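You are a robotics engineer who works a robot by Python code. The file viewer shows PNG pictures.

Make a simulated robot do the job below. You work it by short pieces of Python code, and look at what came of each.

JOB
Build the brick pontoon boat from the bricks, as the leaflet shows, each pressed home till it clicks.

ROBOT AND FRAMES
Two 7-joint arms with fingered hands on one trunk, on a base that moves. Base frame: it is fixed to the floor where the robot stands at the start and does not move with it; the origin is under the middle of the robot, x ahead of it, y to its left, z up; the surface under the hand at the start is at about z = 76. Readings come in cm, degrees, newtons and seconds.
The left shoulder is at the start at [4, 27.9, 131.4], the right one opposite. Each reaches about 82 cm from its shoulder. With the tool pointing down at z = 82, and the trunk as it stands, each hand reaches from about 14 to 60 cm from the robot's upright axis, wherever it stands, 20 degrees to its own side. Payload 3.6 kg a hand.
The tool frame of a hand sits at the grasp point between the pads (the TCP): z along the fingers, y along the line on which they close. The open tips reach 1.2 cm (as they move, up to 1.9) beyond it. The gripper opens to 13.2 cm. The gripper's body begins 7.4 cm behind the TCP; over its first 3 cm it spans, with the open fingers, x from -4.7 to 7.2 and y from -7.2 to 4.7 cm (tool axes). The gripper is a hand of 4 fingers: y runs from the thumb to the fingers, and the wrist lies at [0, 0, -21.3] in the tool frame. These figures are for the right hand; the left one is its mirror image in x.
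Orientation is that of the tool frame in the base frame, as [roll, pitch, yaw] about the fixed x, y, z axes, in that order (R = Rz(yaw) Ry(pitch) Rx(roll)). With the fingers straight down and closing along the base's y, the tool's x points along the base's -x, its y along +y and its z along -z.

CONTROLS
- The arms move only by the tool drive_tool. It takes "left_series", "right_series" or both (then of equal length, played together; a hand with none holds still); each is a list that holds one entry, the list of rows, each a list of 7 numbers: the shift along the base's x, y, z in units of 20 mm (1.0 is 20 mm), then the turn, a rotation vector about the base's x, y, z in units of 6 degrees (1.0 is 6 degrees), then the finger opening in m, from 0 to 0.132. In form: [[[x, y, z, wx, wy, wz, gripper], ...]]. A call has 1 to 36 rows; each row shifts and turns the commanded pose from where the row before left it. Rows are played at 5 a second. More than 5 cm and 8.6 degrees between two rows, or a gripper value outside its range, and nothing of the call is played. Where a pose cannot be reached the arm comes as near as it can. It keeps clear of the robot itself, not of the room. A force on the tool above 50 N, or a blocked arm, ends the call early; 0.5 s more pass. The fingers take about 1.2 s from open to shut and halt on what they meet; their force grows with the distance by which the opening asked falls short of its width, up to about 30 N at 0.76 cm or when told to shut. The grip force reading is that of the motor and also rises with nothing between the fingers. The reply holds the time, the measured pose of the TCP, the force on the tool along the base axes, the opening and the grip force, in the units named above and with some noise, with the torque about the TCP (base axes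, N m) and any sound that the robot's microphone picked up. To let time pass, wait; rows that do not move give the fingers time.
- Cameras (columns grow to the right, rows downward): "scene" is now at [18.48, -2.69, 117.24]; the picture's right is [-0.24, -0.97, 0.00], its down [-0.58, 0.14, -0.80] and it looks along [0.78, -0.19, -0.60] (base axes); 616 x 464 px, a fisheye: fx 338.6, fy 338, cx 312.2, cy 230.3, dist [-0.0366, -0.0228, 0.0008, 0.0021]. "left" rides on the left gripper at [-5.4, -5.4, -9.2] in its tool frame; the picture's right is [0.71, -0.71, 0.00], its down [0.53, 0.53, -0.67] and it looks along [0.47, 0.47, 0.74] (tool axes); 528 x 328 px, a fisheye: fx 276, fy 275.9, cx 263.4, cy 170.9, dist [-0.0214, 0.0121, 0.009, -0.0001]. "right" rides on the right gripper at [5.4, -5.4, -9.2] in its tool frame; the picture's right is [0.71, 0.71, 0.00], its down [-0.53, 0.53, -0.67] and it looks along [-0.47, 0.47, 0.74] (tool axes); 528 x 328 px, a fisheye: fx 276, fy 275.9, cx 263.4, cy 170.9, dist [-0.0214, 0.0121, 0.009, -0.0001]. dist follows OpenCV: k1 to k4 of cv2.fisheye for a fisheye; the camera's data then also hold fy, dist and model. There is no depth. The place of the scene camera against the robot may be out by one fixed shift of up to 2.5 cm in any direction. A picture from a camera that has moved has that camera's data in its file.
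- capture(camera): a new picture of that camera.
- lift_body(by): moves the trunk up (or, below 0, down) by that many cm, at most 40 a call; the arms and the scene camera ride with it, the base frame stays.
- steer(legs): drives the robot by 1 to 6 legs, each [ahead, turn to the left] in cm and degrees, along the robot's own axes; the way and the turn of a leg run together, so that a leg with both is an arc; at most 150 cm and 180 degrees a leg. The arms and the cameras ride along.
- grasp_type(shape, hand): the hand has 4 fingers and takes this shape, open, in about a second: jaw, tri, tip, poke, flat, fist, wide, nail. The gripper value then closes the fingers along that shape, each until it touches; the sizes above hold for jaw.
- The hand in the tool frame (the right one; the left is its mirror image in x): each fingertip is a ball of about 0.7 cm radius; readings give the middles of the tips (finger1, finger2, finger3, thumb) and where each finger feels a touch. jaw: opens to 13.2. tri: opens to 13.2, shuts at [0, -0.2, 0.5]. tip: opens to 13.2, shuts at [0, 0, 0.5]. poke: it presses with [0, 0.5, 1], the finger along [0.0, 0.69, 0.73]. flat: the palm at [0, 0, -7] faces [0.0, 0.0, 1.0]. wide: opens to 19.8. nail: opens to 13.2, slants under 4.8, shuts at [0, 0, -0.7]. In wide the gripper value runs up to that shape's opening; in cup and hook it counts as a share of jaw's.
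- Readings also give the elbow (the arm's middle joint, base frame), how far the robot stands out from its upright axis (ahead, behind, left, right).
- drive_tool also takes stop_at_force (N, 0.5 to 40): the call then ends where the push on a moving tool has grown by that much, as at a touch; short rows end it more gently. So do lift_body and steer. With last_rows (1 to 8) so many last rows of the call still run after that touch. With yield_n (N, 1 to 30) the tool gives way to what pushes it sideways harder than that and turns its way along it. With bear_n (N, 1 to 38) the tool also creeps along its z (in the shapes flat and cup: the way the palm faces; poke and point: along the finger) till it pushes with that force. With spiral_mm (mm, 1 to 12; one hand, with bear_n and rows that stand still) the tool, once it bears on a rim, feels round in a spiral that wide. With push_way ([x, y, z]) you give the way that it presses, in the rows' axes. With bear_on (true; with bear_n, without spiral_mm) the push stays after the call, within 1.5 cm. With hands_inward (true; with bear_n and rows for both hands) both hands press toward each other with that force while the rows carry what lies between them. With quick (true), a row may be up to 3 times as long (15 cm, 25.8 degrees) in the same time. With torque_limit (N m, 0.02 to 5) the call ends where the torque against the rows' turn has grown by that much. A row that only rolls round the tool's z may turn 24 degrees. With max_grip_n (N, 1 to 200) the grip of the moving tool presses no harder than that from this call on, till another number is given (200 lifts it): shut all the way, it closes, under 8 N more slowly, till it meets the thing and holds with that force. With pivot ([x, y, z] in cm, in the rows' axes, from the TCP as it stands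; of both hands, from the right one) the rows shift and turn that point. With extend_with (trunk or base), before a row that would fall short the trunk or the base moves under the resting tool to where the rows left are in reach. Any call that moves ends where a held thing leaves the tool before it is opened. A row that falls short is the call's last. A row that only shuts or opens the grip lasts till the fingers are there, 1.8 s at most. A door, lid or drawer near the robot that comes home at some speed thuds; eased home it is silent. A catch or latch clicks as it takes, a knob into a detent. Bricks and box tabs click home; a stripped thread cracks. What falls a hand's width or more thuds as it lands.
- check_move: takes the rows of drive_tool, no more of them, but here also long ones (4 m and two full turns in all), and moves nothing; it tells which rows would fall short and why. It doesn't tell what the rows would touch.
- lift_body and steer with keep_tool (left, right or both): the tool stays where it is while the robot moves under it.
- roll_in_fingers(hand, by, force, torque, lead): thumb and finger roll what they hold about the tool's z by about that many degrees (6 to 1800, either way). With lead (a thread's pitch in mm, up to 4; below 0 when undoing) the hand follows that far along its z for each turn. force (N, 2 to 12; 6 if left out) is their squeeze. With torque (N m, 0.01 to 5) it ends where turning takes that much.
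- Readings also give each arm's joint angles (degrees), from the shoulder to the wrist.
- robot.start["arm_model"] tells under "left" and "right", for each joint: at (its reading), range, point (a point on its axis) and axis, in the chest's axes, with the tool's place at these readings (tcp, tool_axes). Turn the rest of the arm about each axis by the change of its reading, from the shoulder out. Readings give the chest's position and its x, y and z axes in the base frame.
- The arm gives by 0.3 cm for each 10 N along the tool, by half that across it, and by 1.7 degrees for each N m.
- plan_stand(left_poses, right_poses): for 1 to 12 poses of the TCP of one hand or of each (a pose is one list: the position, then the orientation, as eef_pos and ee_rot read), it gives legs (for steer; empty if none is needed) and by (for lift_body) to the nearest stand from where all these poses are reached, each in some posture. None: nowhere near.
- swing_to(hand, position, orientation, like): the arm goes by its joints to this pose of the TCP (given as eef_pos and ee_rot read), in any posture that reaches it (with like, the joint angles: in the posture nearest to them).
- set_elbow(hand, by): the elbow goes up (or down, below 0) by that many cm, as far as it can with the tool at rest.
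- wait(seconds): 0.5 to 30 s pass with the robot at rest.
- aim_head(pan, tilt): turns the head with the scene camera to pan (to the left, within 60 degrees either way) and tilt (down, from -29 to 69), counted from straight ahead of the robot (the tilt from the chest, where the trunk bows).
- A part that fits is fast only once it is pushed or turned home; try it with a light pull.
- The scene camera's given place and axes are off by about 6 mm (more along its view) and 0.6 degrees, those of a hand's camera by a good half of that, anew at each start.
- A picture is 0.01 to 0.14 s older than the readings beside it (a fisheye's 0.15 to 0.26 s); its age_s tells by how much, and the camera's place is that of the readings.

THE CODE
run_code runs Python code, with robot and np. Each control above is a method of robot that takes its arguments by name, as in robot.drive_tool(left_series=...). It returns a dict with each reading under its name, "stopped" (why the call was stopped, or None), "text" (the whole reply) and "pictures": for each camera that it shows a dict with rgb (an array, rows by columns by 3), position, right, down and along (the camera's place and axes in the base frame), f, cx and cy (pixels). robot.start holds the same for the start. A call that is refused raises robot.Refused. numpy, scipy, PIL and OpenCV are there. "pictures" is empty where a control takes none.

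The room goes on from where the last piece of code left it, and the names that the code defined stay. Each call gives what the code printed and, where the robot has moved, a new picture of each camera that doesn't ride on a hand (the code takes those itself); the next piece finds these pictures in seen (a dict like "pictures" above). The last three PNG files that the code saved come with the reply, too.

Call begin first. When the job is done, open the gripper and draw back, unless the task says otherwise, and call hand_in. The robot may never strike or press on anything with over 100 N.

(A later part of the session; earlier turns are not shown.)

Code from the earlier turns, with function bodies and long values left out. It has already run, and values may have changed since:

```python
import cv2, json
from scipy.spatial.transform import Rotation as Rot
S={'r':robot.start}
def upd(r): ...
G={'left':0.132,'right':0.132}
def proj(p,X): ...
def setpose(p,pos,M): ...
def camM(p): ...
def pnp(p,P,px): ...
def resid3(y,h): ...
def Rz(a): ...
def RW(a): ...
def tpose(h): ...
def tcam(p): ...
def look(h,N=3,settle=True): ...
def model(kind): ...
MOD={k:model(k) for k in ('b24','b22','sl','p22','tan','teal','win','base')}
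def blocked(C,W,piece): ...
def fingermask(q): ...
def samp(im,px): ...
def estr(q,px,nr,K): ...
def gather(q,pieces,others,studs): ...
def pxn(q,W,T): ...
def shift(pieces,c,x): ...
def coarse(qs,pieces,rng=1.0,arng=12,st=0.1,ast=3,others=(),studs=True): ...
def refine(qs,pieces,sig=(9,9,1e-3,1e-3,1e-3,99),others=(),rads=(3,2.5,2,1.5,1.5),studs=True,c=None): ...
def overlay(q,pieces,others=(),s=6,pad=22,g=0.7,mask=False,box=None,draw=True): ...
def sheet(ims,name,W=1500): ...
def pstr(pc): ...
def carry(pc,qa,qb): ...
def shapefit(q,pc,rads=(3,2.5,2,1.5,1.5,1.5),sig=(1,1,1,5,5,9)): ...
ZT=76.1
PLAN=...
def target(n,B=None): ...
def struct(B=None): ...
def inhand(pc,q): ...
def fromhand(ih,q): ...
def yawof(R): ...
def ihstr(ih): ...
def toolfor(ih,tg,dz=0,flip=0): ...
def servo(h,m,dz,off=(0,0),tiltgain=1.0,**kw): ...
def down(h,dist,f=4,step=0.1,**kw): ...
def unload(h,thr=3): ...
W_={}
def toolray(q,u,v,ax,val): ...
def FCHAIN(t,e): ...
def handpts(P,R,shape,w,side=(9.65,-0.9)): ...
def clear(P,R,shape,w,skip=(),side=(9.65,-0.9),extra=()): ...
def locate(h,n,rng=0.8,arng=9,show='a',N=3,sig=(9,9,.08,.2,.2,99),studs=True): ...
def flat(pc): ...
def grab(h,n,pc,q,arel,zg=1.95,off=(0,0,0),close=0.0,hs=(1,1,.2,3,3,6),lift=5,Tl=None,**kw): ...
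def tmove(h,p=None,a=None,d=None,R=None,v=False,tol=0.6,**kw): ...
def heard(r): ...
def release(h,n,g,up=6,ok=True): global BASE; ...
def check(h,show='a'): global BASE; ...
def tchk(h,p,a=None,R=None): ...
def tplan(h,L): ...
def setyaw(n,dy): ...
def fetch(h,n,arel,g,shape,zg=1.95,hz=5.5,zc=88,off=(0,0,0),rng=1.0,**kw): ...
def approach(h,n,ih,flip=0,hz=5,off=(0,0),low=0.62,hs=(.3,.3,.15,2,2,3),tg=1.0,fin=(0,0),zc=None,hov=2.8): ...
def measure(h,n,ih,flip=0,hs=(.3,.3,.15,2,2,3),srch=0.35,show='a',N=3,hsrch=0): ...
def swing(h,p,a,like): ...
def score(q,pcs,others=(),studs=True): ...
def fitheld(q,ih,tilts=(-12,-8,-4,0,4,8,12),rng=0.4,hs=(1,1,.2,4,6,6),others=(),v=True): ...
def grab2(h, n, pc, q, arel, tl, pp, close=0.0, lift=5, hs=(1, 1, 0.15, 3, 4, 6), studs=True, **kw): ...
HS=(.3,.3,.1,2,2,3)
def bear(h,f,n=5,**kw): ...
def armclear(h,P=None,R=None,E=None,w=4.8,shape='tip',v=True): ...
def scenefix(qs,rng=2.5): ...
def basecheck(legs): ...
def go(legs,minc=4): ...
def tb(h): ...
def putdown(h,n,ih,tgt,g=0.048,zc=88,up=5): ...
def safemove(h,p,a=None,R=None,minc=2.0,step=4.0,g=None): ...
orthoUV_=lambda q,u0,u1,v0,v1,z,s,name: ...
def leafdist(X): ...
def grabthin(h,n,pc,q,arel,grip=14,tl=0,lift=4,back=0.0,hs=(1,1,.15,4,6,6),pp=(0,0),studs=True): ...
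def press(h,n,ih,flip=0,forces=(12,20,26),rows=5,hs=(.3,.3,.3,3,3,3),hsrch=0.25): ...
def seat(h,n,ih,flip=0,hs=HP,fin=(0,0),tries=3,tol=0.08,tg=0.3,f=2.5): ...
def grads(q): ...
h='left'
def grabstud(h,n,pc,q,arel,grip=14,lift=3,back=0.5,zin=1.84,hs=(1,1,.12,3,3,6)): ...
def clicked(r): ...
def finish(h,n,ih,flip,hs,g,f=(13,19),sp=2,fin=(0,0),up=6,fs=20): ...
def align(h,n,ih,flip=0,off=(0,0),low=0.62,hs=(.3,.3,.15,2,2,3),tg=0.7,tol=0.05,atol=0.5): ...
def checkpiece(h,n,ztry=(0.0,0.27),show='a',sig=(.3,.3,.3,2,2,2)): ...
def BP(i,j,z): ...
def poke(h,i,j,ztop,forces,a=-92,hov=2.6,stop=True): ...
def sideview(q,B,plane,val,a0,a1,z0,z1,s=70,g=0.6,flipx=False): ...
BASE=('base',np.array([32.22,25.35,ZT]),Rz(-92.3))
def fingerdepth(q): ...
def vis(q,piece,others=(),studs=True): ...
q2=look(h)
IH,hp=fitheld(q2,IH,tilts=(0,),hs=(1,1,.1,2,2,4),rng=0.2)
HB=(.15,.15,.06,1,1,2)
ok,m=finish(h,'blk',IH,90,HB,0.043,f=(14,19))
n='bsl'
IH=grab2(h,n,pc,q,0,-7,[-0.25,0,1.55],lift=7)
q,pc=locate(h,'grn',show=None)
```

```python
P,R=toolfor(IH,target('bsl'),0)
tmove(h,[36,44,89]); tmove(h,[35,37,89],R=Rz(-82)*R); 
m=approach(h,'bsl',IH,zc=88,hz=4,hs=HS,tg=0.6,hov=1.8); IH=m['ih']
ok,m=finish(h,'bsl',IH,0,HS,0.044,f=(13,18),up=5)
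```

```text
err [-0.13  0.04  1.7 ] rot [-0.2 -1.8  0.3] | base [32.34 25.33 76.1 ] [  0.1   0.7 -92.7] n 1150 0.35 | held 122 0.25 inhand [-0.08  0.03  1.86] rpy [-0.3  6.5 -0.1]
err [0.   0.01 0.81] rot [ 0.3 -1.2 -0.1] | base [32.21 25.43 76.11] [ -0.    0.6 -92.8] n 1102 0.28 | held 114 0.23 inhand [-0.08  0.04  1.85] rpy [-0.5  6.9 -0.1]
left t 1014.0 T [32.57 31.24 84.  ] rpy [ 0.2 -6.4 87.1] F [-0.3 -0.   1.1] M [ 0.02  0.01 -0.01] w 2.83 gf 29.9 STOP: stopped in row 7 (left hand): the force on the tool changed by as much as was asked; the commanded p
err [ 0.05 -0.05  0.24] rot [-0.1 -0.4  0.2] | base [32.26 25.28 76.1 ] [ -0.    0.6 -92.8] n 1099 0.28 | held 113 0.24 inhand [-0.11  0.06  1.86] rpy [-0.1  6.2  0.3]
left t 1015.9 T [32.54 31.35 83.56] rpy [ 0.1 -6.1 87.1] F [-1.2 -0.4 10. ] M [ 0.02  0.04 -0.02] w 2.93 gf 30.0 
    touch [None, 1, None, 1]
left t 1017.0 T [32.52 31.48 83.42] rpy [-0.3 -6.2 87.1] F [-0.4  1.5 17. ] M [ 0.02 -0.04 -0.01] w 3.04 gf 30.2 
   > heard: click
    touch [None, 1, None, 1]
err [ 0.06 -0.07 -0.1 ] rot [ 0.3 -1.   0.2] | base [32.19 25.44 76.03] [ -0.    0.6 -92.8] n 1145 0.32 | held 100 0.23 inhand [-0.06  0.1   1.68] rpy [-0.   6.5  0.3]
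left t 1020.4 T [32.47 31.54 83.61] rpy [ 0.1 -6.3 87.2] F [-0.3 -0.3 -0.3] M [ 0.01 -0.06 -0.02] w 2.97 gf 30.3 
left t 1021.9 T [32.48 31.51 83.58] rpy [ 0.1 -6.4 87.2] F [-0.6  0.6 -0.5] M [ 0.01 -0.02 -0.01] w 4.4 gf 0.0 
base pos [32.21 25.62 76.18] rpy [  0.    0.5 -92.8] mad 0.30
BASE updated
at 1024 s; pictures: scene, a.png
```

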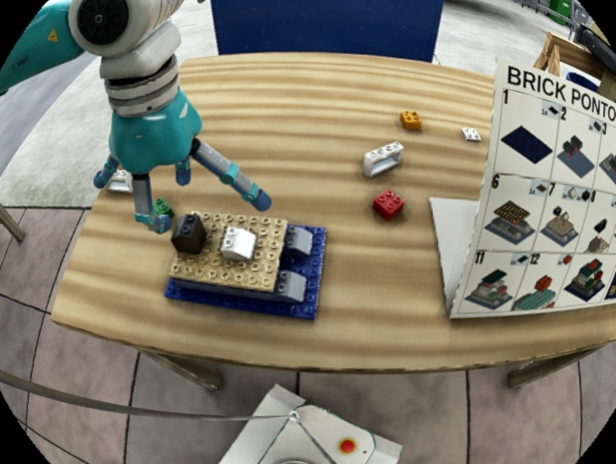

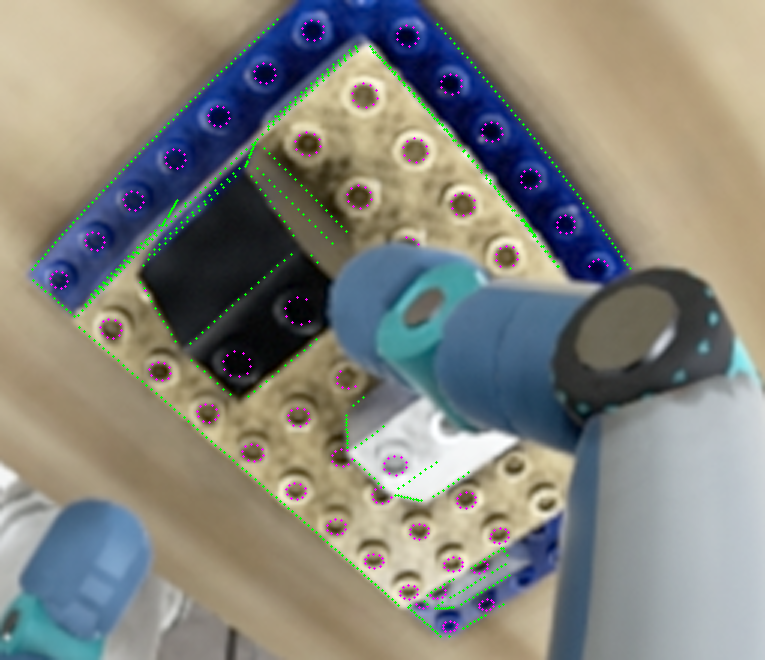

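```python
tmove(h,[38,38,91],a=20)
upd(robot.grasp_type(shape='jaw',hand=h)); G[h]=0.132
n='grn'; setyaw(n,-90)
q,pc=fetch(h,n,0,0.048,'jaw',zg=1.9,hz=6.5,zc=90)
IH=grab2(h,n,pc,q,0,0,[0,0,1.5],hs=(1,1,.1,2,2,4),lift=7); del W_[n]
P,R=toolfor(IH,target('grn'),0,flip=90); print(clear(P,R,'jaw',2.6),clear(P,R,'jaw',4.3))
m=approach(h,'grn',IH,flip=90,zc=89,hz=4,hs=HB,tg=0.5,hov=2.6); IH=m['ih']
ok,m=finish(h,'grn',IH,90,HB,0.043,f=(14,19))
```

```text
clear [('table', 0.68)]
grn b22 pos [39.14 40.12 76.11] rpy [ -0.   -0.  -40.8] sc 0.81 n 181 mad 0.23
grn b22 pos [38.91 40.25 76.09] rpy [  0.  -0. -41.] sc 0.79 n 200 mad 0.31
grasp offset [ 0.14 -0.08 -0.35]
grn b22 pos [38.81 40.2  76.11] rpy [  0.   -0.1 -40.9] sc 0.75 n 199 mad 0.29
grasp offset [ 0.03 -0.05  0.04]
left t 1036.3 T [38.78 40.25 78.02] rpy [  0.   -0.1 -40.9] F [-0.9  0.  -0.6] M [0.   0.02 0.03] w 2.67 gf 29.6 
[[-2.01, -0.05, 0.52], [-0.02, 1.99, 0.45], [1.75, 0.05, 0.48], [-0.01, -1.77, 0.42]]
left t 1038.4 T [38.84 40.34 85.03] rpy [  0.   -0.1 -40.9] F [-0.2 -0.2  0.1] M [ 0.02 -0.    0.01] w 2.67 gf 30.4 
before inhand [-0.05 -0.02  1.91] rpy [0.1 0.1 0. ]
  t -5 sc 0.866 mad 0.31 n 106 inhand [-0.01  0.09  1.75] rpy [ 0.4 -1.4 -0.3]
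  t 0 sc 0.865 mad 0.31 n 107 inhand [0.03 0.1  1.77] rpy [ 0.1 -0.2  0.1]
  t 5 sc 0.858 mad 0.39 n 105 inhand [0.07 0.08 1.75] rpy [-0.1  1.1  0.9]
[[-2.01, -0.05, 0.52], [-0.02, 1.99, 0.45], [1.75, 0.05, 0.48], [-0.01, -1.77, 0.42]]
[('table', 4.33), ('#p4', 1.0, 'f2'), ('#tan', 0.14, 'f2'), ('#wsl', 0.85, 'f1')] [('table', 4.3), ('#tan', 0.15, 'f2'), ('#wsl', 0.85, 'f1')]
err [-0.2  -0.01  2.57] rot [-1.1  0.3 -0.3] | base [32.15 25.48 76.28] [  0.6  -0.  -92.8] n 1105 0.25 | held 112 0.33 inhand [-0.    0.12  1.74] rpy [ 0.5 -1.1 -0.2]
err [0.11 0.09 0.78] rot [-0.7 -0.2  0.3] | base [32.11 25.56 76.21] [  0.5   0.  -92.7] n 1095 0.26 | held 117 0.29 inhand [0.   0.1  1.74] rpy [ 0.5 -0.9 -0.1]
err [0.05 0.03 0.63] rot [-0.7 -0.2  0.2] | base [32.   25.38 76.1 ] [  0.6  -0.  -92.7] n 1113 0.27 | held 117 0.27 inhand [-0.01  0.09  1.74] rpy [ 0.5 -0.9 -0.2]
err [-0.02 -0.07  0.59] rot [-0.3 -0.3 -0.2] | base [32.07 25.52 76.13] [  0.6  -0.  -92.8] n 1104 0.27 | held 115 0.31 inhand [-0.01  0.1   1.73] rpy [ 0.3 -0.9 -0.1]
err [0.03 0.04 0.66] rot [-0.3 -0.4 -0.2] | base [32.09 25.51 76.18] [  0.6  -0.  -92.8] n 1098 0.26 | held 117 0.28 inhand [-0.01  0.08  1.72] rpy [ 0.3 -0.9 -0.1]
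left t 1050.0 T [28.54 22.37 82.09] rpy [-0.5  0.6 -2.7] F [0.2 0.2 2.2] M [ 0.   -0.03  0.03] w 2.71 gf 29.9 STOP: stopped in row 4 (left hand): the force on the tool changed by as much as was asked; the commanded p
err [0.09 0.03 0.43] rot [-0.3 -0.5 -0.1] | base [31.92 25.55 76.16] [  0.6   0.  -92.7] n 1080 0.27 | held 111 0.33 inhand [-0.02  0.07  1.7 ] rpy [ 0.1 -0.9 -0.1]
err [-0.06 -0.02  0.48] rot [-0.3 -0.4  0.4] | base [32.01 25.47 76.15] [  0.5  -0.  -92.7] n 1092 0.27 | held 113 0.26 inhand [0.03 0.05 1.7 ] rpy [ 0.1 -0.9 -0. ]
err [-0.04  0.05  0.51] rot [ 0.1 -0.3 -0.1] | base [32.07 25.5  76.15] [  0.7   0.  -92.8] n 1079 0.27 | held 113 0.28 inhand [-0.    0.09  1.7 ] rpy [ 0.2 -0.9 -0.1]
left t 1054.3 T [28.8  22.34 81.96] rpy [-0.5  0.1 -2.8] F [-0.8 -0.   2.4] M [ 0.04  0.01 -0.01] w 2.67 gf 30.1 STOP: stopped in row 4 (left hand): the force on the tool changed by as much as was asked; the commanded p
err [-0.02  0.    0.3 ] rot [ 0.1  0.1 -0.2] | base [32.19 25.47 76.15] [  0.6   0.  -92.6] n 1063 0.26 | held 114 0.27 inhand [0.02 0.11 1.71] rpy [ 0.5 -0.9  0. ]
left t 1056.3 T [28.79 22.37 81.54] rpy [-0.7  0.1 -2.8] F [-1.   2.6 11.4] M [0.02 0.03 0.04] w 2.74 gf 29.9 
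   > heard: click
    touch [1, 1, 1, 1]
err [-0.03 -0.01 -0.02] rot [-0.3  0.5 -0.3] | base [32.15 25.48 76.09] [  0.6  -0.1 -92.6] n 1037 0.27 | held 114 0.27 inhand [0.03 0.11 1.66] rpy [ 1.1 -0.4 -0.1]
left t 1059.3 T [28.8  22.36 81.59] rpy [-0.4  0.1 -2.8] F [0.9 0.9 2.3] M [0.06 0.02 0.  ] w 2.74 gf 30.0 
left t 1060.5 T [28.77 22.41 81.55] rpy [-0.5  0.2 -2.8] F [-0.2  1.4  0.4] M [ 0.01 -0.03  0.  ] w 4.37 gf 0.0 
base pos [32.32 25.29 76.2 ] rpy [  0.6   0.  -92.7] mad 0.24
BASE updated
at 1062 s; pictures: scene, b.png, a.png
```

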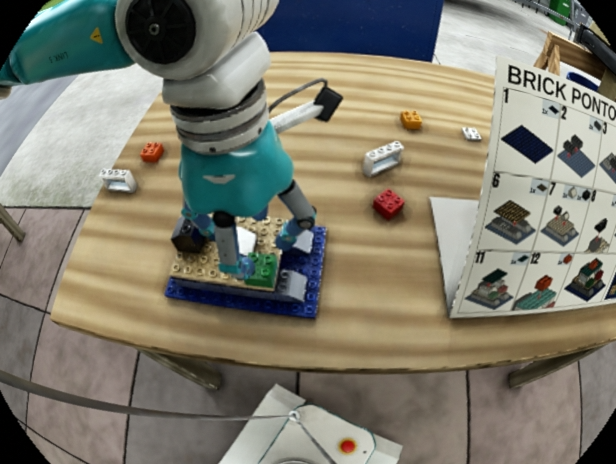

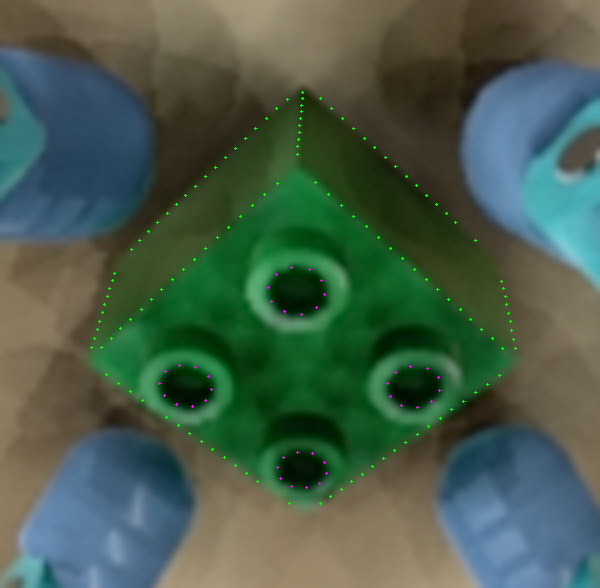

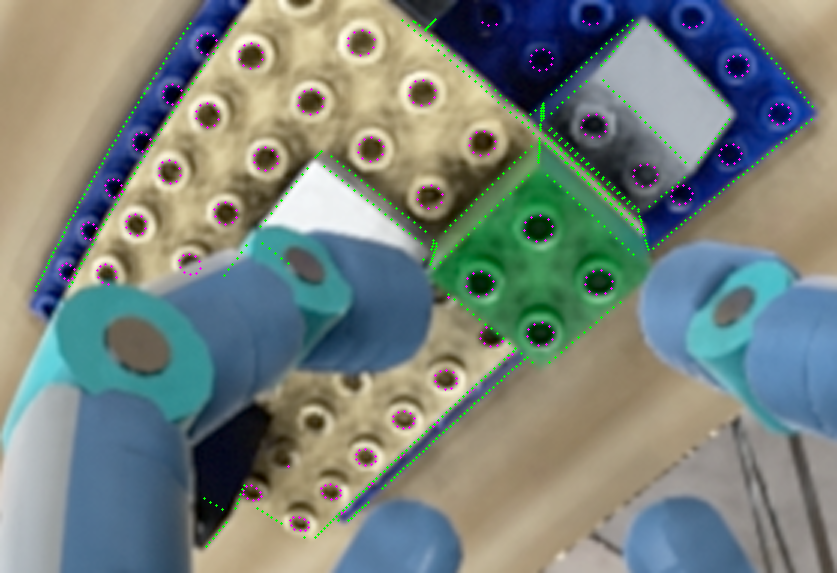

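```python
n='red'
tmove(h,[42,22,91],a=20,g=0.05)
Tl=Rot.from_rotvec([-12,0,0],degrees=True); Rr=Tl*RW(45); Pg=W_[n][1]+[0,0,1.4]-Rr.apply([0,0,.45])
print(Pg+Rr.apply([0,0,-21.3]))
armclear(h,Pg,Rr,np.array([40,38,112.]),shape='jaw',w=5); print(clear(Pg,Rr,'jaw',5,skip=[n]))
if not tchk(h,Pg,R=Rr):
    r=upd(robot.lift_body(by=-7,keep_tool='both')); print(r['trunk travel left (down, up)']); tchk(h,Pg,R=Rr)
```

```text
[42.22 11.72 98.77]
leaflet clearance {'fingers': 3.2, 'palm': 3.5, 'wrist': 5.1, 'cam': 9.0, 'fore': 6.2} elbow [ 40.  38. 112.]
[('table', 0.16)]
left [42.2  7.3 77.9] every row is in reach
at 1064 s; pictures: scene
```

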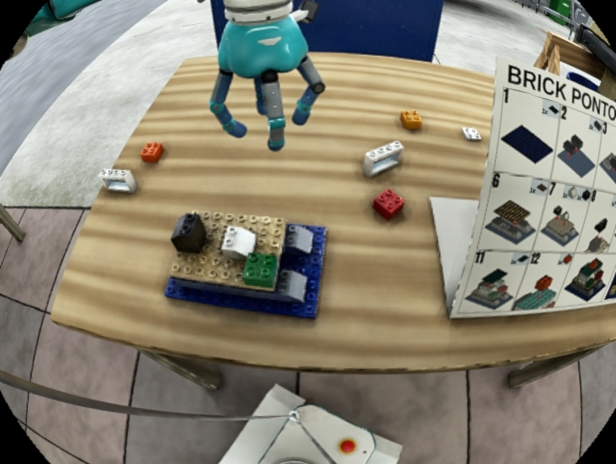

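```python
Tl=Rot.from_rotvec([-10,0,0],degrees=True); Rr=Tl*RW(45)
tmove(h,[43,14,88],R=Rr)
safemove(h,Pg+[0,0.8,5],R=Rr,step=3)
q,pc=locate(h,n,show=None); W_[n]=flat(pc)
IH=grab2(h,n,pc,q,0,Rz(-yawof(pc[2])).apply([-10,0,0]),[0,0,1.42],hs=(1,1,.1,3,3,4),lift=3); armclear(h); del W_[n]
```

```text
leaflet clearance {'fingers': 0.2, 'palm': 4.0, 'wrist': 5.5, 'cam': 9.8, 'fore': 6.6} elbow [ 33.29  38.92 107.82]
Traceback (most recent call last):
  File "code117", line 4, in <module>
    safemove(h,Pg+[0,0.8,5],R=Rr,step=3)
    ~~~~~~~~^^^^^^^^^^^^^^^^^^^^^^^^^^^^
  File "code72", line 8, in safemove
    if c<minc: armclear(h,Pi,Ri,E); raise Exception('too near the leaflet')
                                    ^^^^^^^^^^^^^^^^^^^^^^^^^^^^^^^^^^^^^^^
Exception: too near the leaflet
at 1066 s; pictures: scene
```

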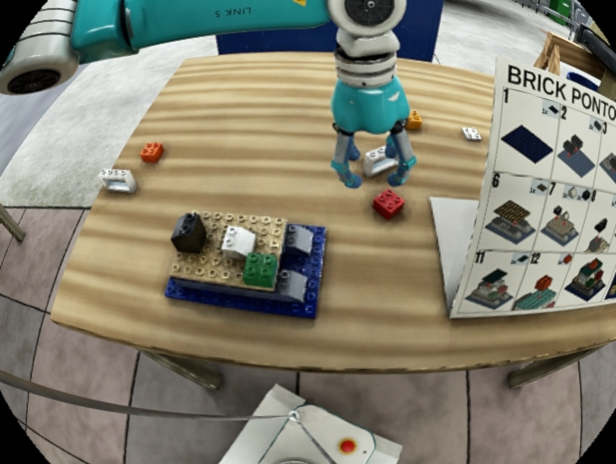

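```python
_ac=armclear
def armclear(h,P=None,R=None,E=None,w=None,shape=None,v=True):
    return _ac(h,P,R,E,w if w is not None else max(S['r'][h+'_grip_width'],2),shape or S['r'][h+'_shape'],v)
safemove(h,Pg+[0,0.8,5],R=Rr,step=3)
q,pc=locate(h,n,show=None); W_[n]=flat(pc)
IH=grab2(h,n,pc,q,0,Rz(-yawof(pc[2])).apply([-10,0,0]),[0,0,1.42],hs=(1,1,.1,3,3,4),lift=3); armclear(h); del W_[n]
```

```text
leaflet clearance {'fingers': 3.6, 'palm': 3.8, 'wrist': 5.3, 'cam': 9.6, 'fore': 6.4} elbow [ 33.32  38.93 109.1 ]
red b22 pos [42.38  7.07 76.09] rpy [-0.  -0.  45.5] sc 0.77 n 178 mad 0.21
red b22 pos [42.16  6.88 76.15] rpy [ 0.  -0.  45.3] sc 0.80 n 200 mad 0.30
grasp offset [-0.1  -0.01 -0.41]
red b22 pos [42.27  6.94 76.13] rpy [ 0.  -0.1 45.1] sc 0.80 n 202 mad 0.33
grasp offset [-0.    0.07  0.07]
left t 1073.6 T [42.3   6.98 77.9 ] rpy [-6.9  7.3 45.3] F [-0.2  1.2 -0.1] M [ 0.02 -0.02  0.05] w 2.79 gf 30.1 
[[-1.97, 0.01, 0.45], [0.05, 1.94, 0.46], [1.83, 0.07, 0.42], [0.04, -1.74, 0.38]]
left t 1074.9 T [42.39  6.75 80.92] rpy [-6.9  7.3 45.3] F [ 1.2 -0.2 -0.3] M [-0.06  0.05  0.01] w 2.78 gf 30.3 
before inhand [-0.22  0.21  1.76] rpy [ 7.  -7.2 -0.9]
  t 5 sc 0.867 mad 0.26 n 115 inhand [-0.04  0.18  1.65] rpy [ 4.6 -5.2 -0.5]
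  t 0 sc 0.867 mad 0.30 n 113 inhand [-0.06  0.18  1.65] rpy [ 4.7 -5.6 -0.7]
  t -5 sc 0.865 mad 0.36 n 114 inhand [-0.09  0.18  1.63] rpy [ 5.  -6.3 -1.1]
[[-1.97, 0.01, 0.45], [0.05, 1.94, 0.46], [1.83, 0.07, 0.42], [0.04, -1.74, 0.38]]
leaflet clearance {'fingers': 2.9, 'palm': 2.6, 'wrist': 3.9, 'cam': 8.8, 'fore': 5.0} elbow [ 32.29  36.77 108.59]
at 1075 s; pictures: scene, b.png, a.png
```

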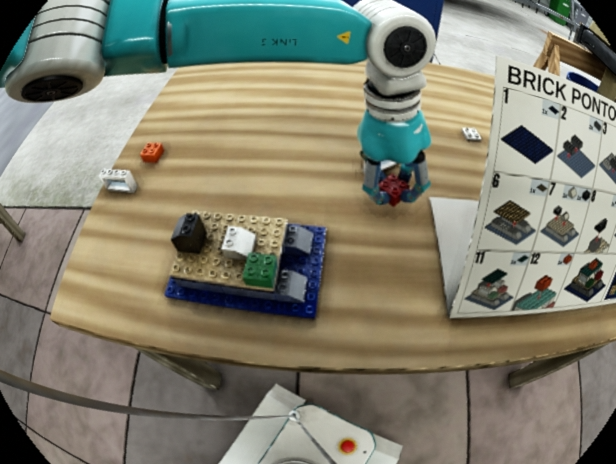

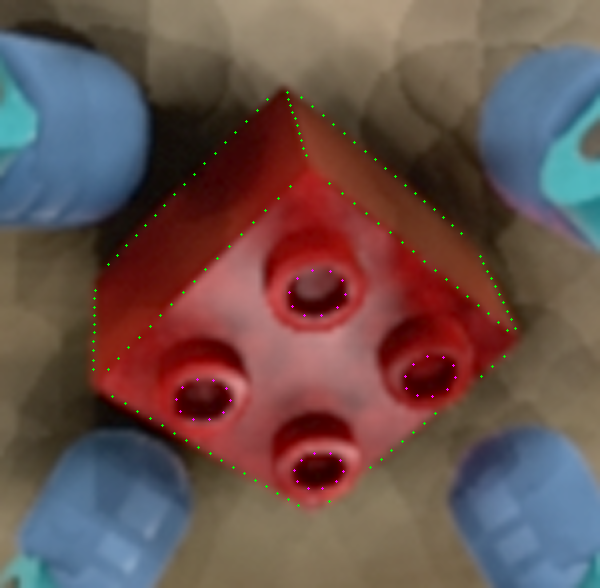

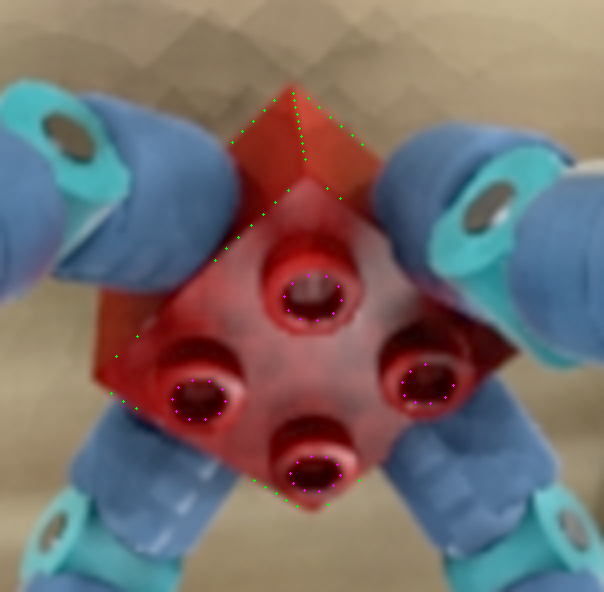

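```python
tmove(h,[44,13,84]); tmove(h,[47,24,86])
q2=look(h); IH,hp=fitheld(q2,IH,tilts=(0,),hs=(1,1,.1,3,3,4),rng=0.2)
q,pc=putdown(h,n,IH,('b22',np.array([47.5,27,ZT]),Rz(20)),g=0.05,zc=86)
IH=grab2(h,n,pc,q,0,0,[0,0,1.55],hs=(1,1,.1,2,2,4),lift=7); del W_[n]
P,R=toolfor(IH,target('red'),0,flip=180); print(clear(P,R,'jaw',2.6),clear(P,R,'jaw',4.3))
m=approach(h,'red',IH,flip=180,zc=89,hz=4,hs=HB,tg=0.5,hov=2.8); IH=m['ih']
ok,m=finish(h,'red',IH,180,HB,0.043,f=(14,19))
```

```text
t 0 sc 0.891 mad 0.34 n 110 inhand [-0.05  0.2   1.64] rpy [ 4.9 -5.  -0.5]
left t 1082.5 T [47.73 26.89 77.72] rpy [-4.9  5.3 20.3] F [-1.1  0.9  2.8] M [ 0.02 -0.04  0.01] w 2.81 gf 29.6 STOP: stopped in row 7 (left hand): the force on the tool changed by as much as was asked; the commanded p
red b22 pos [47.57 26.96 76.09] rpy [-0.  -0.  20.3] sc 0.85 n 183 mad 0.16
red b22 pos [47.7  26.84 76.06] rpy [ 0. -0. 20.] sc 0.78 n 200 mad 0.25
grasp offset [-0.03 -0.07 -0.13]
red b22 pos [47.7  27.   76.15] rpy [ 0. -0. 20.] sc 0.79 n 202 mad 0.26
grasp offset [-0.02  0.03 -0.02]
left t 1091.6 T [47.74 26.99 78.17] rpy [ 0.3  0.  20.1] F [-0.1 -0.2 -0.2] M [-0.02  0.04 -0.02] w 3.0 gf 29.6 
[[-2.15, 0.04, 0.43], [0.03, 1.83, 0.38], [1.79, -0.02, 0.4], [0.02, -1.9, 0.42]]
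left t 1093.6 T [47.6  26.81 85.38] rpy [ 0.2  0.  20.1] F [ 0.4 -0.1  0.2] M [ 0.   -0.01  0.01] w 3.04 gf 29.8 
before inhand [0.02 0.03 2.02] rpy [-0.2  0.2  0. ]
  t 0 sc 0.888 mad 0.35 n 115 inhand [-0.08  0.05  1.89] rpy [0.4 0.  0.5]
  t 5 sc 0.884 mad 0.35 n 113 inhand [-0.05  0.04  1.88] rpy [0.3 1.1 1. ]
  t -5 sc 0.879 mad 0.46 n 115 inhand [-0.13  0.06  1.9 ] rpy [ 0.7 -1.4 -0.4]
[[-2.15, 0.04, 0.43], [0.03, 1.83, 0.38], [1.71, 0.0, 0.47], [0.02, -1.9, 0.42]]
[('table', 4.5), ('#p3', 1.12, 'f2'), ('#tan', 0.32, 'f1'), ('#wsl', 0.93, 'f2')] [('table', 4.49), ('#tan', 0.31, 'f1'), ('#wsl', 0.94, 'f1'), ('#grn', 0.96, 'f1')]
err [0.23 0.16 2.71] rot [-0.2 -0.2 -0.4] | base [32.16 25.56 76.22] [  0.2   0.6 -92.5] n 1137 0.27 | held 115 0.33 inhand [-0.04  0.05  1.87] rpy [ 0.6 -0.3  0.5]
err [-0.05  0.03  0.75] rot [-0.  -0.4 -0.1] | base [32.14 25.39 76.26] [  0.1   0.6 -92.5] n 1077 0.34 | held 118 0.31 inhand [-0.09  0.01  1.85] rpy [ 0.4 -0.5  0.3]
err [-0.07  0.1   0.69] rot [ 0.2  0.3 -0. ] | base [32.13 25.53 76.26] [  0.1   0.7 -92.6] n 1065 0.33 | held 115 0.33 inhand [-0.1   0.03  1.85] rpy [ 0.6 -0.7  0.3]
err [0.   0.01 0.66] rot [ 0.4  0.4 -0.1] | base [32.12 25.45 76.19] [  0.1   0.6 -92.5] n 1049 0.32 | held 119 0.32 inhand [-0.08  0.02  1.83] rpy [ 0.4 -0.8  0.2]
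left t 1104.2 T [35.13 21.97 82.11] rpy [-1.  -0.2 87.1] F [0.6 0.3 2.3] M [0.01 0.02 0.  ] w 3.05 gf 30.0 STOP: stopped in row 6 (left hand): the force on the tool changed by as much as was asked; the commanded p
err [-0.   -0.02  0.34] rot [ 0.3  0.6 -0.1] | base [32.1  25.43 76.14] [  0.1   0.6 -92.5] n 1018 0.33 | held 119 0.28 inhand [-0.08  0.04  1.83] rpy [ 0.6 -0.9  0.2]
left t 1106.2 T [35.28 21.95 81.8 ] rpy [-1.  -0.2 87.1] F [ 0.4  2.9 11.1] M [ 0.01 -0.01  0.01] w 3.05 gf 29.7 
    touch [1, 1, 1, 1]
left t 1107.5 T [35.27 22.02 81.8 ] rpy [-0.8  0.  87.4] F [-1.   4.6 18.8] M [-0.02  0.06 -0.03] w 3.05 gf 30.5 
   > heard: click
    touch [1, 1, 1, 1]
err [ 0.01 -0.01  0.01] rot [-0.4 -0.2 -0.1] | base [32.2  25.53 76.23] [  0.    0.6 -92.7] n 990 0.35 | held 118 0.29 inhand [-0.12  0.08  1.75] rpy [ 1.1 -0.4 -0.2]
left t 1109.9 T [35.11 21.86 81.83] rpy [-0.5  0.1 87.5] F [-0.1 -0.   1.6] M [-0.03  0.01 -0.02] w 3.03 gf 30.2 
left t 1111.0 T [35.19 21.94 81.62] rpy [-0.8  0.  87.5] F [ 0.3 -0.4  0.6] M [0. 0. 0.] w 4.33 gf 0.0 
base pos [32.   25.55 76.14] rpy [  0.2   0.5 -92.4] mad 0.28
BASE updated
at 1113 s; pictures: scene, b.png, a.png
```

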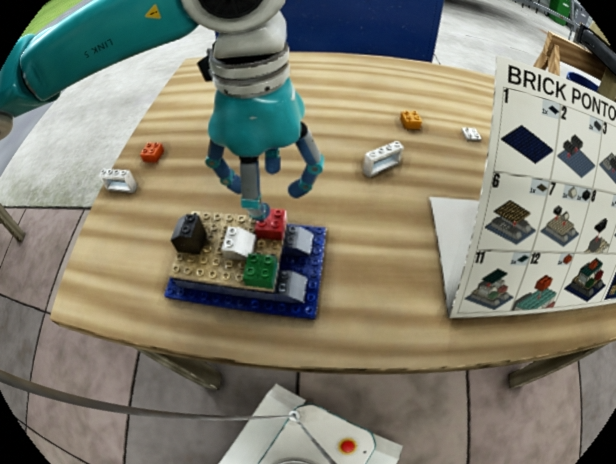

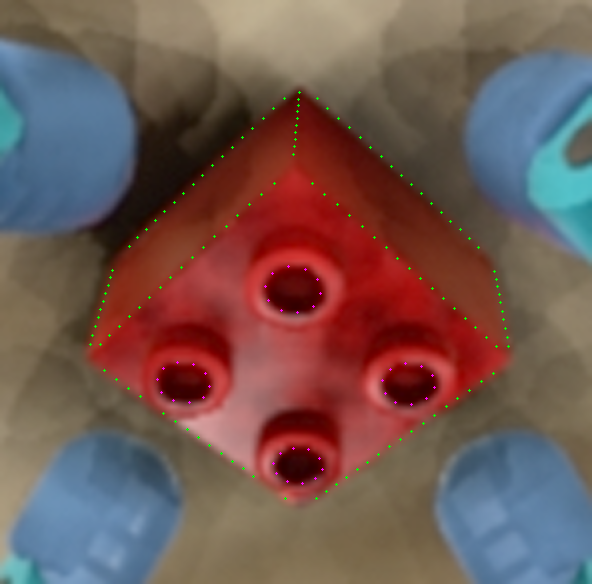

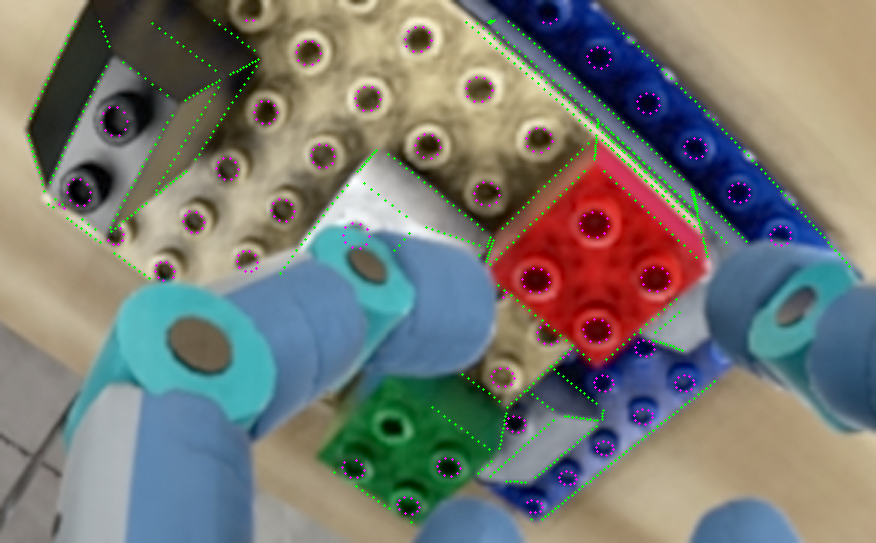

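```python
n='wA'; ims=[]
tmove(h,[40,32,92],a=60,g=0.10)
tmove(h,W_[n][1]+[0,0,8],a=40); q,pc=locate(h,n,show=None); ims+=[overlay(q,[pc],s=4,g=1.0)]
tmove(h,W_[n][1]+[0,0,8],a=-50); tmove(h,W_[n][1]+[0,0,8],a=-140); q,pc=locate(h,n,show=None); ims+=[overlay(q,[pc],s=4,g=1.0)]
sheet(ims,'a',W=1800); print(S['r']['left_joint angles'])
```

```text
wA win pos [44.6  50.47 76.19] rpy [-0.1 -0.1 85.1] sc 0.84 n 238 mad 0.18
wA win pos [44.32 50.57 76.25] rpy [ 0.1  0.1 85.1] sc 0.85 n 240 mad 0.26
[42.9, 84.4, -90.4, 100.9, -101.9, 41.3, -172.5]
at 1124 s; pictures: scene, a.png
```

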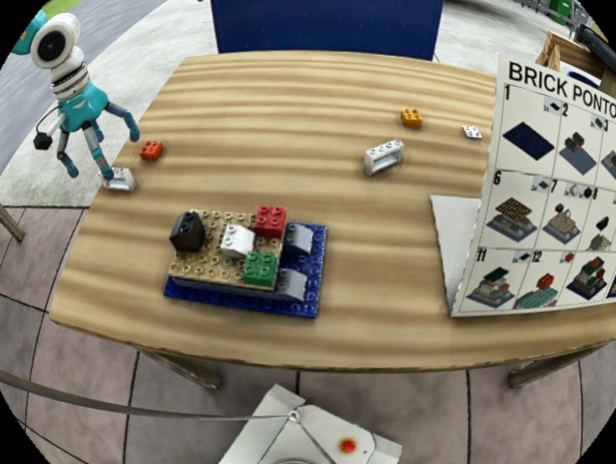

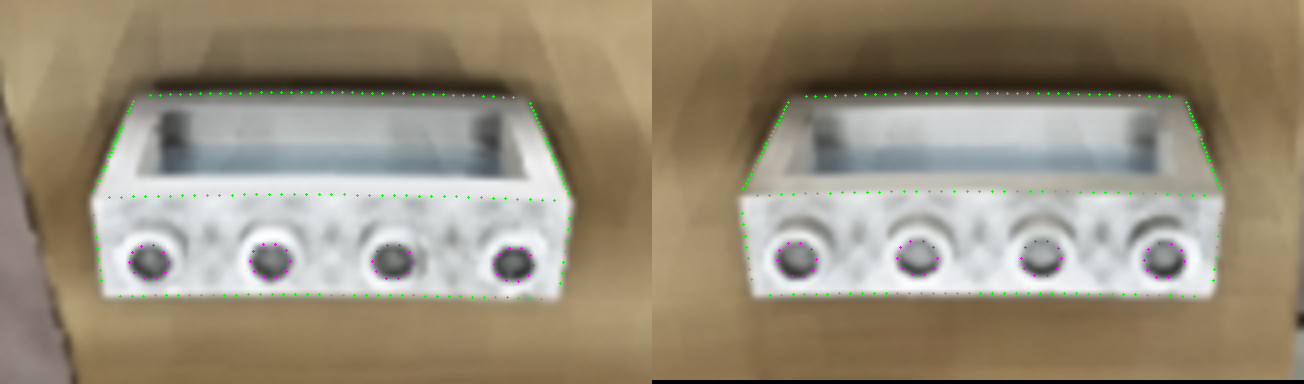

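```python
print(W_.keys()); print(PLAN['w1'],PLAN['w2'],PLAN['teal'],PLAN['org'])
print(tpose('left'),tpose('right'))
```

```text
dict_keys(['wA', 'wB', 'org', 'yel', 'wpl', 'teal'])
('win', 5, 6.5, 3.84, 0) ('win', 5, 1.5, 3.84, 0) ('teal', 5, 4, 7.68, 0) ('b22', 5, 4, 8.32, 0)
(array([44.36, 50.54, 84.21]), Rotation.from_matrix(array([[ 0.77,  0.64, -0.01],
                            [ 0.64, -0.77, -0.  ],
                            [-0.01, -0.  , -1.  ]]))) (array([  8.49, -25.37, 117.24]), Rotation.from_matrix(array([[-0.68,  0.73,  0.  ],
                            [ 0.73,  0.68, -0.01],
                            [-0.01, -0.  , -1.  ]])))
at 1124 s; pictures: none, as the robot has not moved
```

```python
print({k:v for k,v in MOD['win'].items() if k in ('a','b','H','st')})
h='left'; n='wA'
q,pc=locate(h,n,show='b')
tb(h); print(S['r']['left_joint angles']); print(pstr(W_['wA']), pstr(BASE))
from PIL import Image
Image.fromarray(q['rgb'].astype(np.uint8)).resize((1056,656),Image.BICUBIC).save('raw.png')
```

```text
{'st': array([[-2.4 ,  0.  ,  4.26],
       [-0.8 ,  0.  ,  4.26],
       [ 0.8 ,  0.  ,  4.26],
       [ 2.4 ,  0.  ,  4.26]]), 'H': 3.84, 'a': 3.1700000000000004, 'b': 0.77}
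wA win pos [44.33 50.54 76.24] rpy [ 0.1  0.1 85.1] sc 0.85 n 237 mad 0.29
left t 1124.3 T [44.35 50.54 84.2 ] rpy [  -0.1   -0.5 -140. ] F [-0.1  0.6 -0.4] M [ 0.01  0.02 -0.02] w 9.75 gf 0.2 
[42.9, 84.3, -90.4, 100.9, -101.9, 41.4, -172.5]
win pos [44.54 50.67 76.1 ] rpy [ 0.   0.  85.2] base pos [32.   25.55 76.1 ] rpy [  0.    0.  -92.4]
at 1124 s; pictures: scene, b.png, raw.png
```

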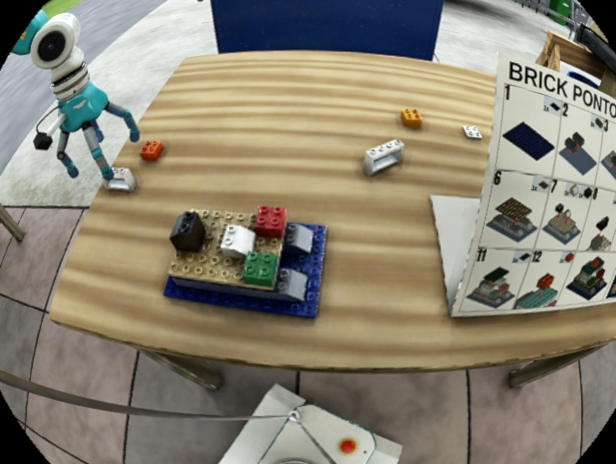

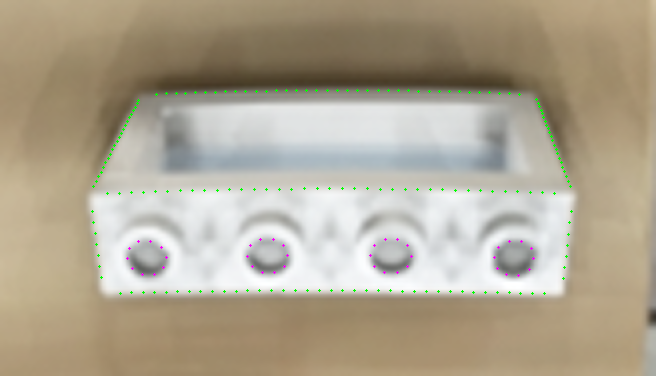

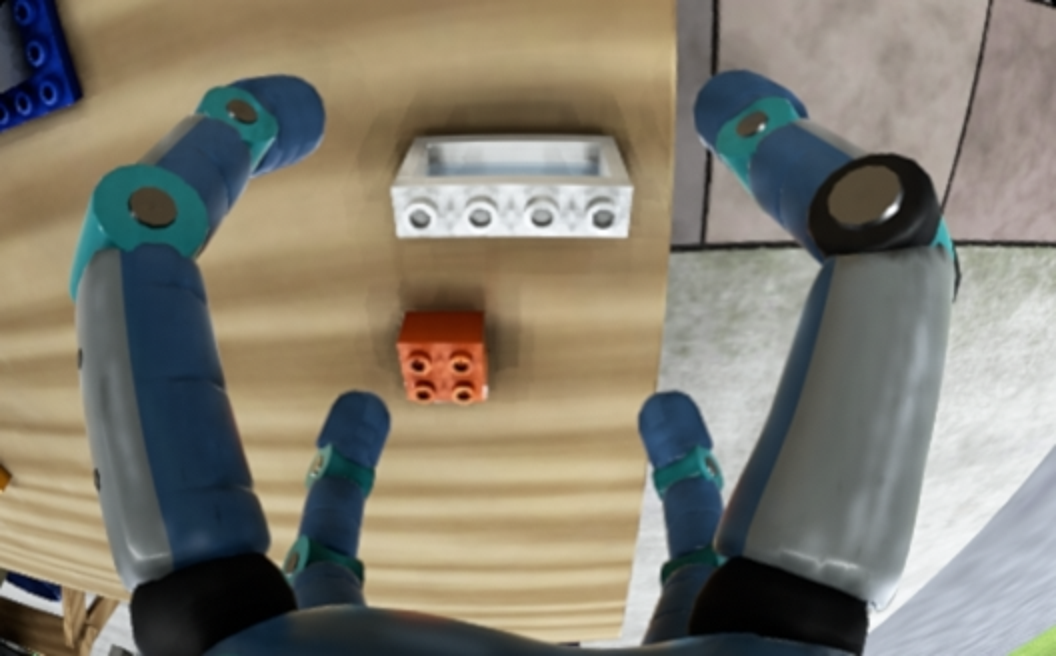

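```python
W_[n]=flat(pc)
a=yawof(W_[n][2])-180
print(clear(W_[n][1]+[0,0,4.0],RW(a),'jaw',8.2,skip=[n]))
for nm in ('w1','w2'):
    t=target(nm)
    for w in (7.6,8.2,6.4,1.6): print(nm,w,clear(t[1]+[0,0,4.0],RW(yawof(t[2])),'jaw',w,extra=[('w1',target('w1'))] if nm=='w2' else []))
tmove(h,W_[n][1]+[0,0,7.5],a=a,g=0.082,v=True)
q,pc=locate(h,n,show='b'); W_[n]=flat(pc)
print(S['r']['left_joint angles'],q['tips'].tolist())
Image.fromarray(q['rgb'].astype(np.uint8)).resize((1056,656),Image.BICUBIC).save('raw.png')
```

```text
[('table', 2.78)]
w1 7.6 [('table', 6.62), ('#wsl', 0.51, 'f3'), ('#red', 0.44, 'f2')]
w1 8.2 [('table', 6.62), ('#wsl', 0.49, 'f3'), ('#red', 0.49, 'f2')]
w1 6.4 [('table', 6.62), ('#wsl', 0.59, 'f3'), ('#red', 0.44, 'f2')]
w1 1.6 [('table', 6.62), ('#wsl', 1.11, 'f3')]
w2 7.6 [('table', 6.62), ('#wsl', 0.51, 'f1'), ('#grn', 0.44, 'f2')]
w2 8.2 [('table', 6.62), ('#wsl', 0.49, 'f1'), ('#grn', 0.49, 'f2')]
w2 6.4 [('table', 6.62), ('#wsl', 0.59, 'f1'), ('#grn', 0.44, 'f2')]
w2 1.6 [('table', 6.62), ('#wsl', 1.11, 'f1')]
left t 1126.1 T [44.26 50.43 83.56] rpy [  0.   0. -95.] F [ 0.6  0.2 -0.7] M [-0.05  0.01  0.01] w 8.2 gf 0.1 
wA win pos [44.38 50.48 76.18] rpy [-0.  -0.  85.3] sc 0.78 n 202 mad 0.38
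[39.1, 83.5, -86.3, 100.5, -104.4, 42.3, -126.6] [[-4.8, 0.05, 0.56], [0.04, 4.73, 0.46], [4.71, -0.01, 0.49], [-0.03, -4.81, 0.43]]
at 1127 s; pictures: scene, b.png, raw.png
```

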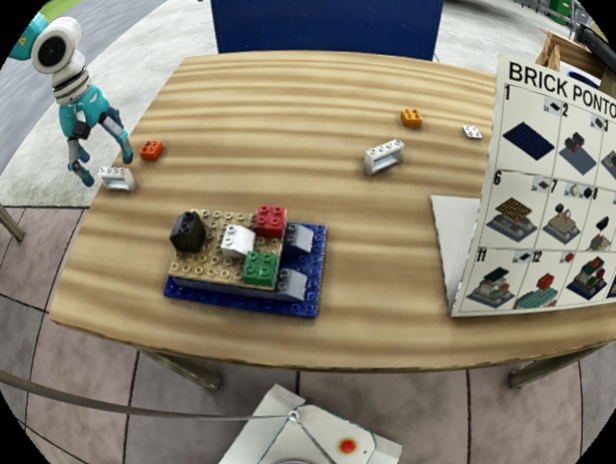

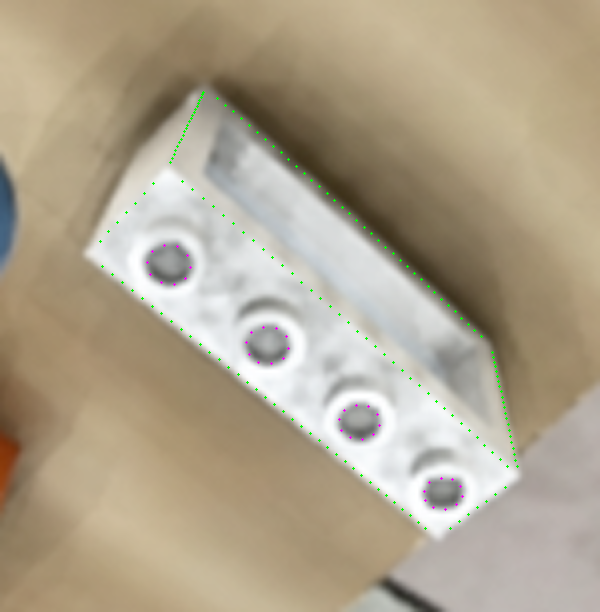

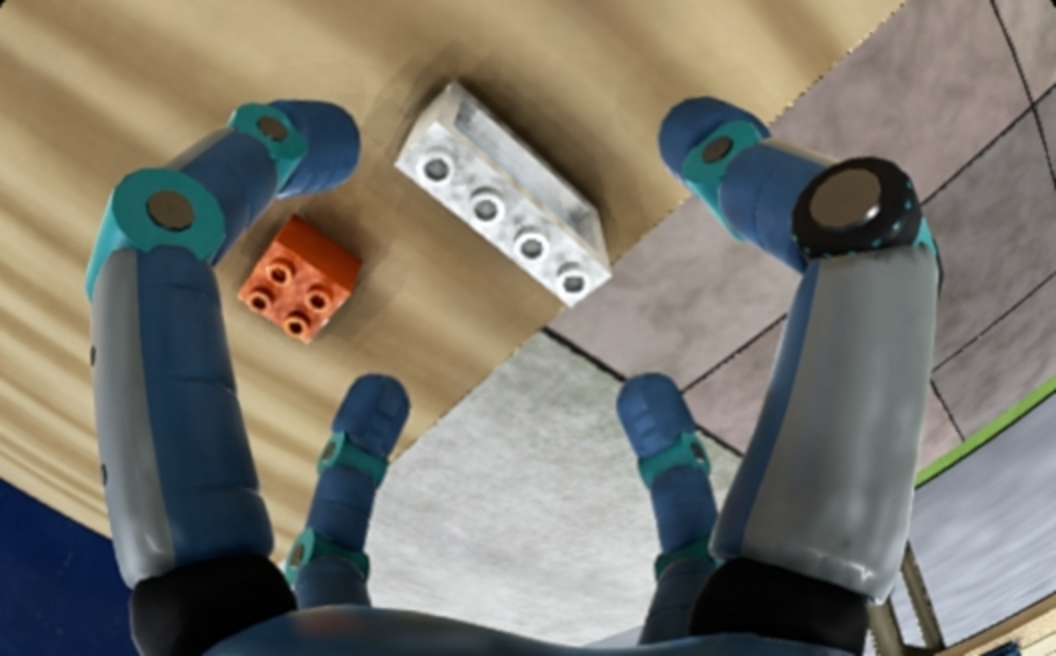

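```python
IH=grab2(h,n,flat(pc),q,-180,0,[0,0,3.5],lift=5)
print(ihstr(IH)); print(S['r'][h+'_touch'] if h+'_touch' in S['r'] else '')
```

```text
wA win pos [44.47 50.69 76.12] rpy [ 0.   0.  85.1] sc 0.82 n 236 mad 0.26
grasp offset [-0.19 -0.03 -0.07]
wA win pos [44.5  50.63 76.15] rpy [-0.   0.1 85.2] sc 0.80 n 245 mad 0.28
grasp offset [ 0.08 -0.01 -0.02]
left t 1133.5 T [44.42 50.63 80.12] rpy [ -0.    0.2 -94.5] F [0.1 0.4 0.4] M [ 0.03 -0.03 -0.03] w 2.71 gf 29.8 
[[-3.63, 0.02, 0.49], [-0.04, 1.18, 0.55], [3.49, 0.0, 0.52], [0.02, -0.96, 0.46]]
left t 1135.1 T [44.52 50.43 85.04] rpy [  0.    0.3 -94.5] F [-0.7  0.9 -0.4] M [-0.    0.01 -0.01] w 2.71 gf 30.0 
before inhand [-0.01  0.08  3.97] rpy [ -0.1   0.2 179.7]
  t -5 sc 0.841 mad 0.28 n 159 inhand [-0.1  -0.04  3.76] rpy [  2.1   1.2 179.3]
  t 0 sc 0.840 mad 0.25 n 156 inhand [-0.08 -0.04  3.76] rpy [  2.1   1.  179.5]
  t 5 sc 0.797 mad 0.35 n 146 inhand [0.12 0.27 3.89] rpy [  -1.2   -1.  -179.1]
[[-3.63, 0.02, 0.49], [-0.04, 1.18, 0.55], [3.49, 0.0, 0.52], [0.02, -0.96, 0.46]]
inhand [-0.1  -0.04  3.76] rpy [  2.1   1.2 179.3]
[[-3.21, -0.01, 0.47], [0.02, 0.91, 0.53], [3.12, -0.1, 0.53], [0.0, -0.57, 0.37]]
at 1136 s; pictures: scene, b.png, a.png
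```

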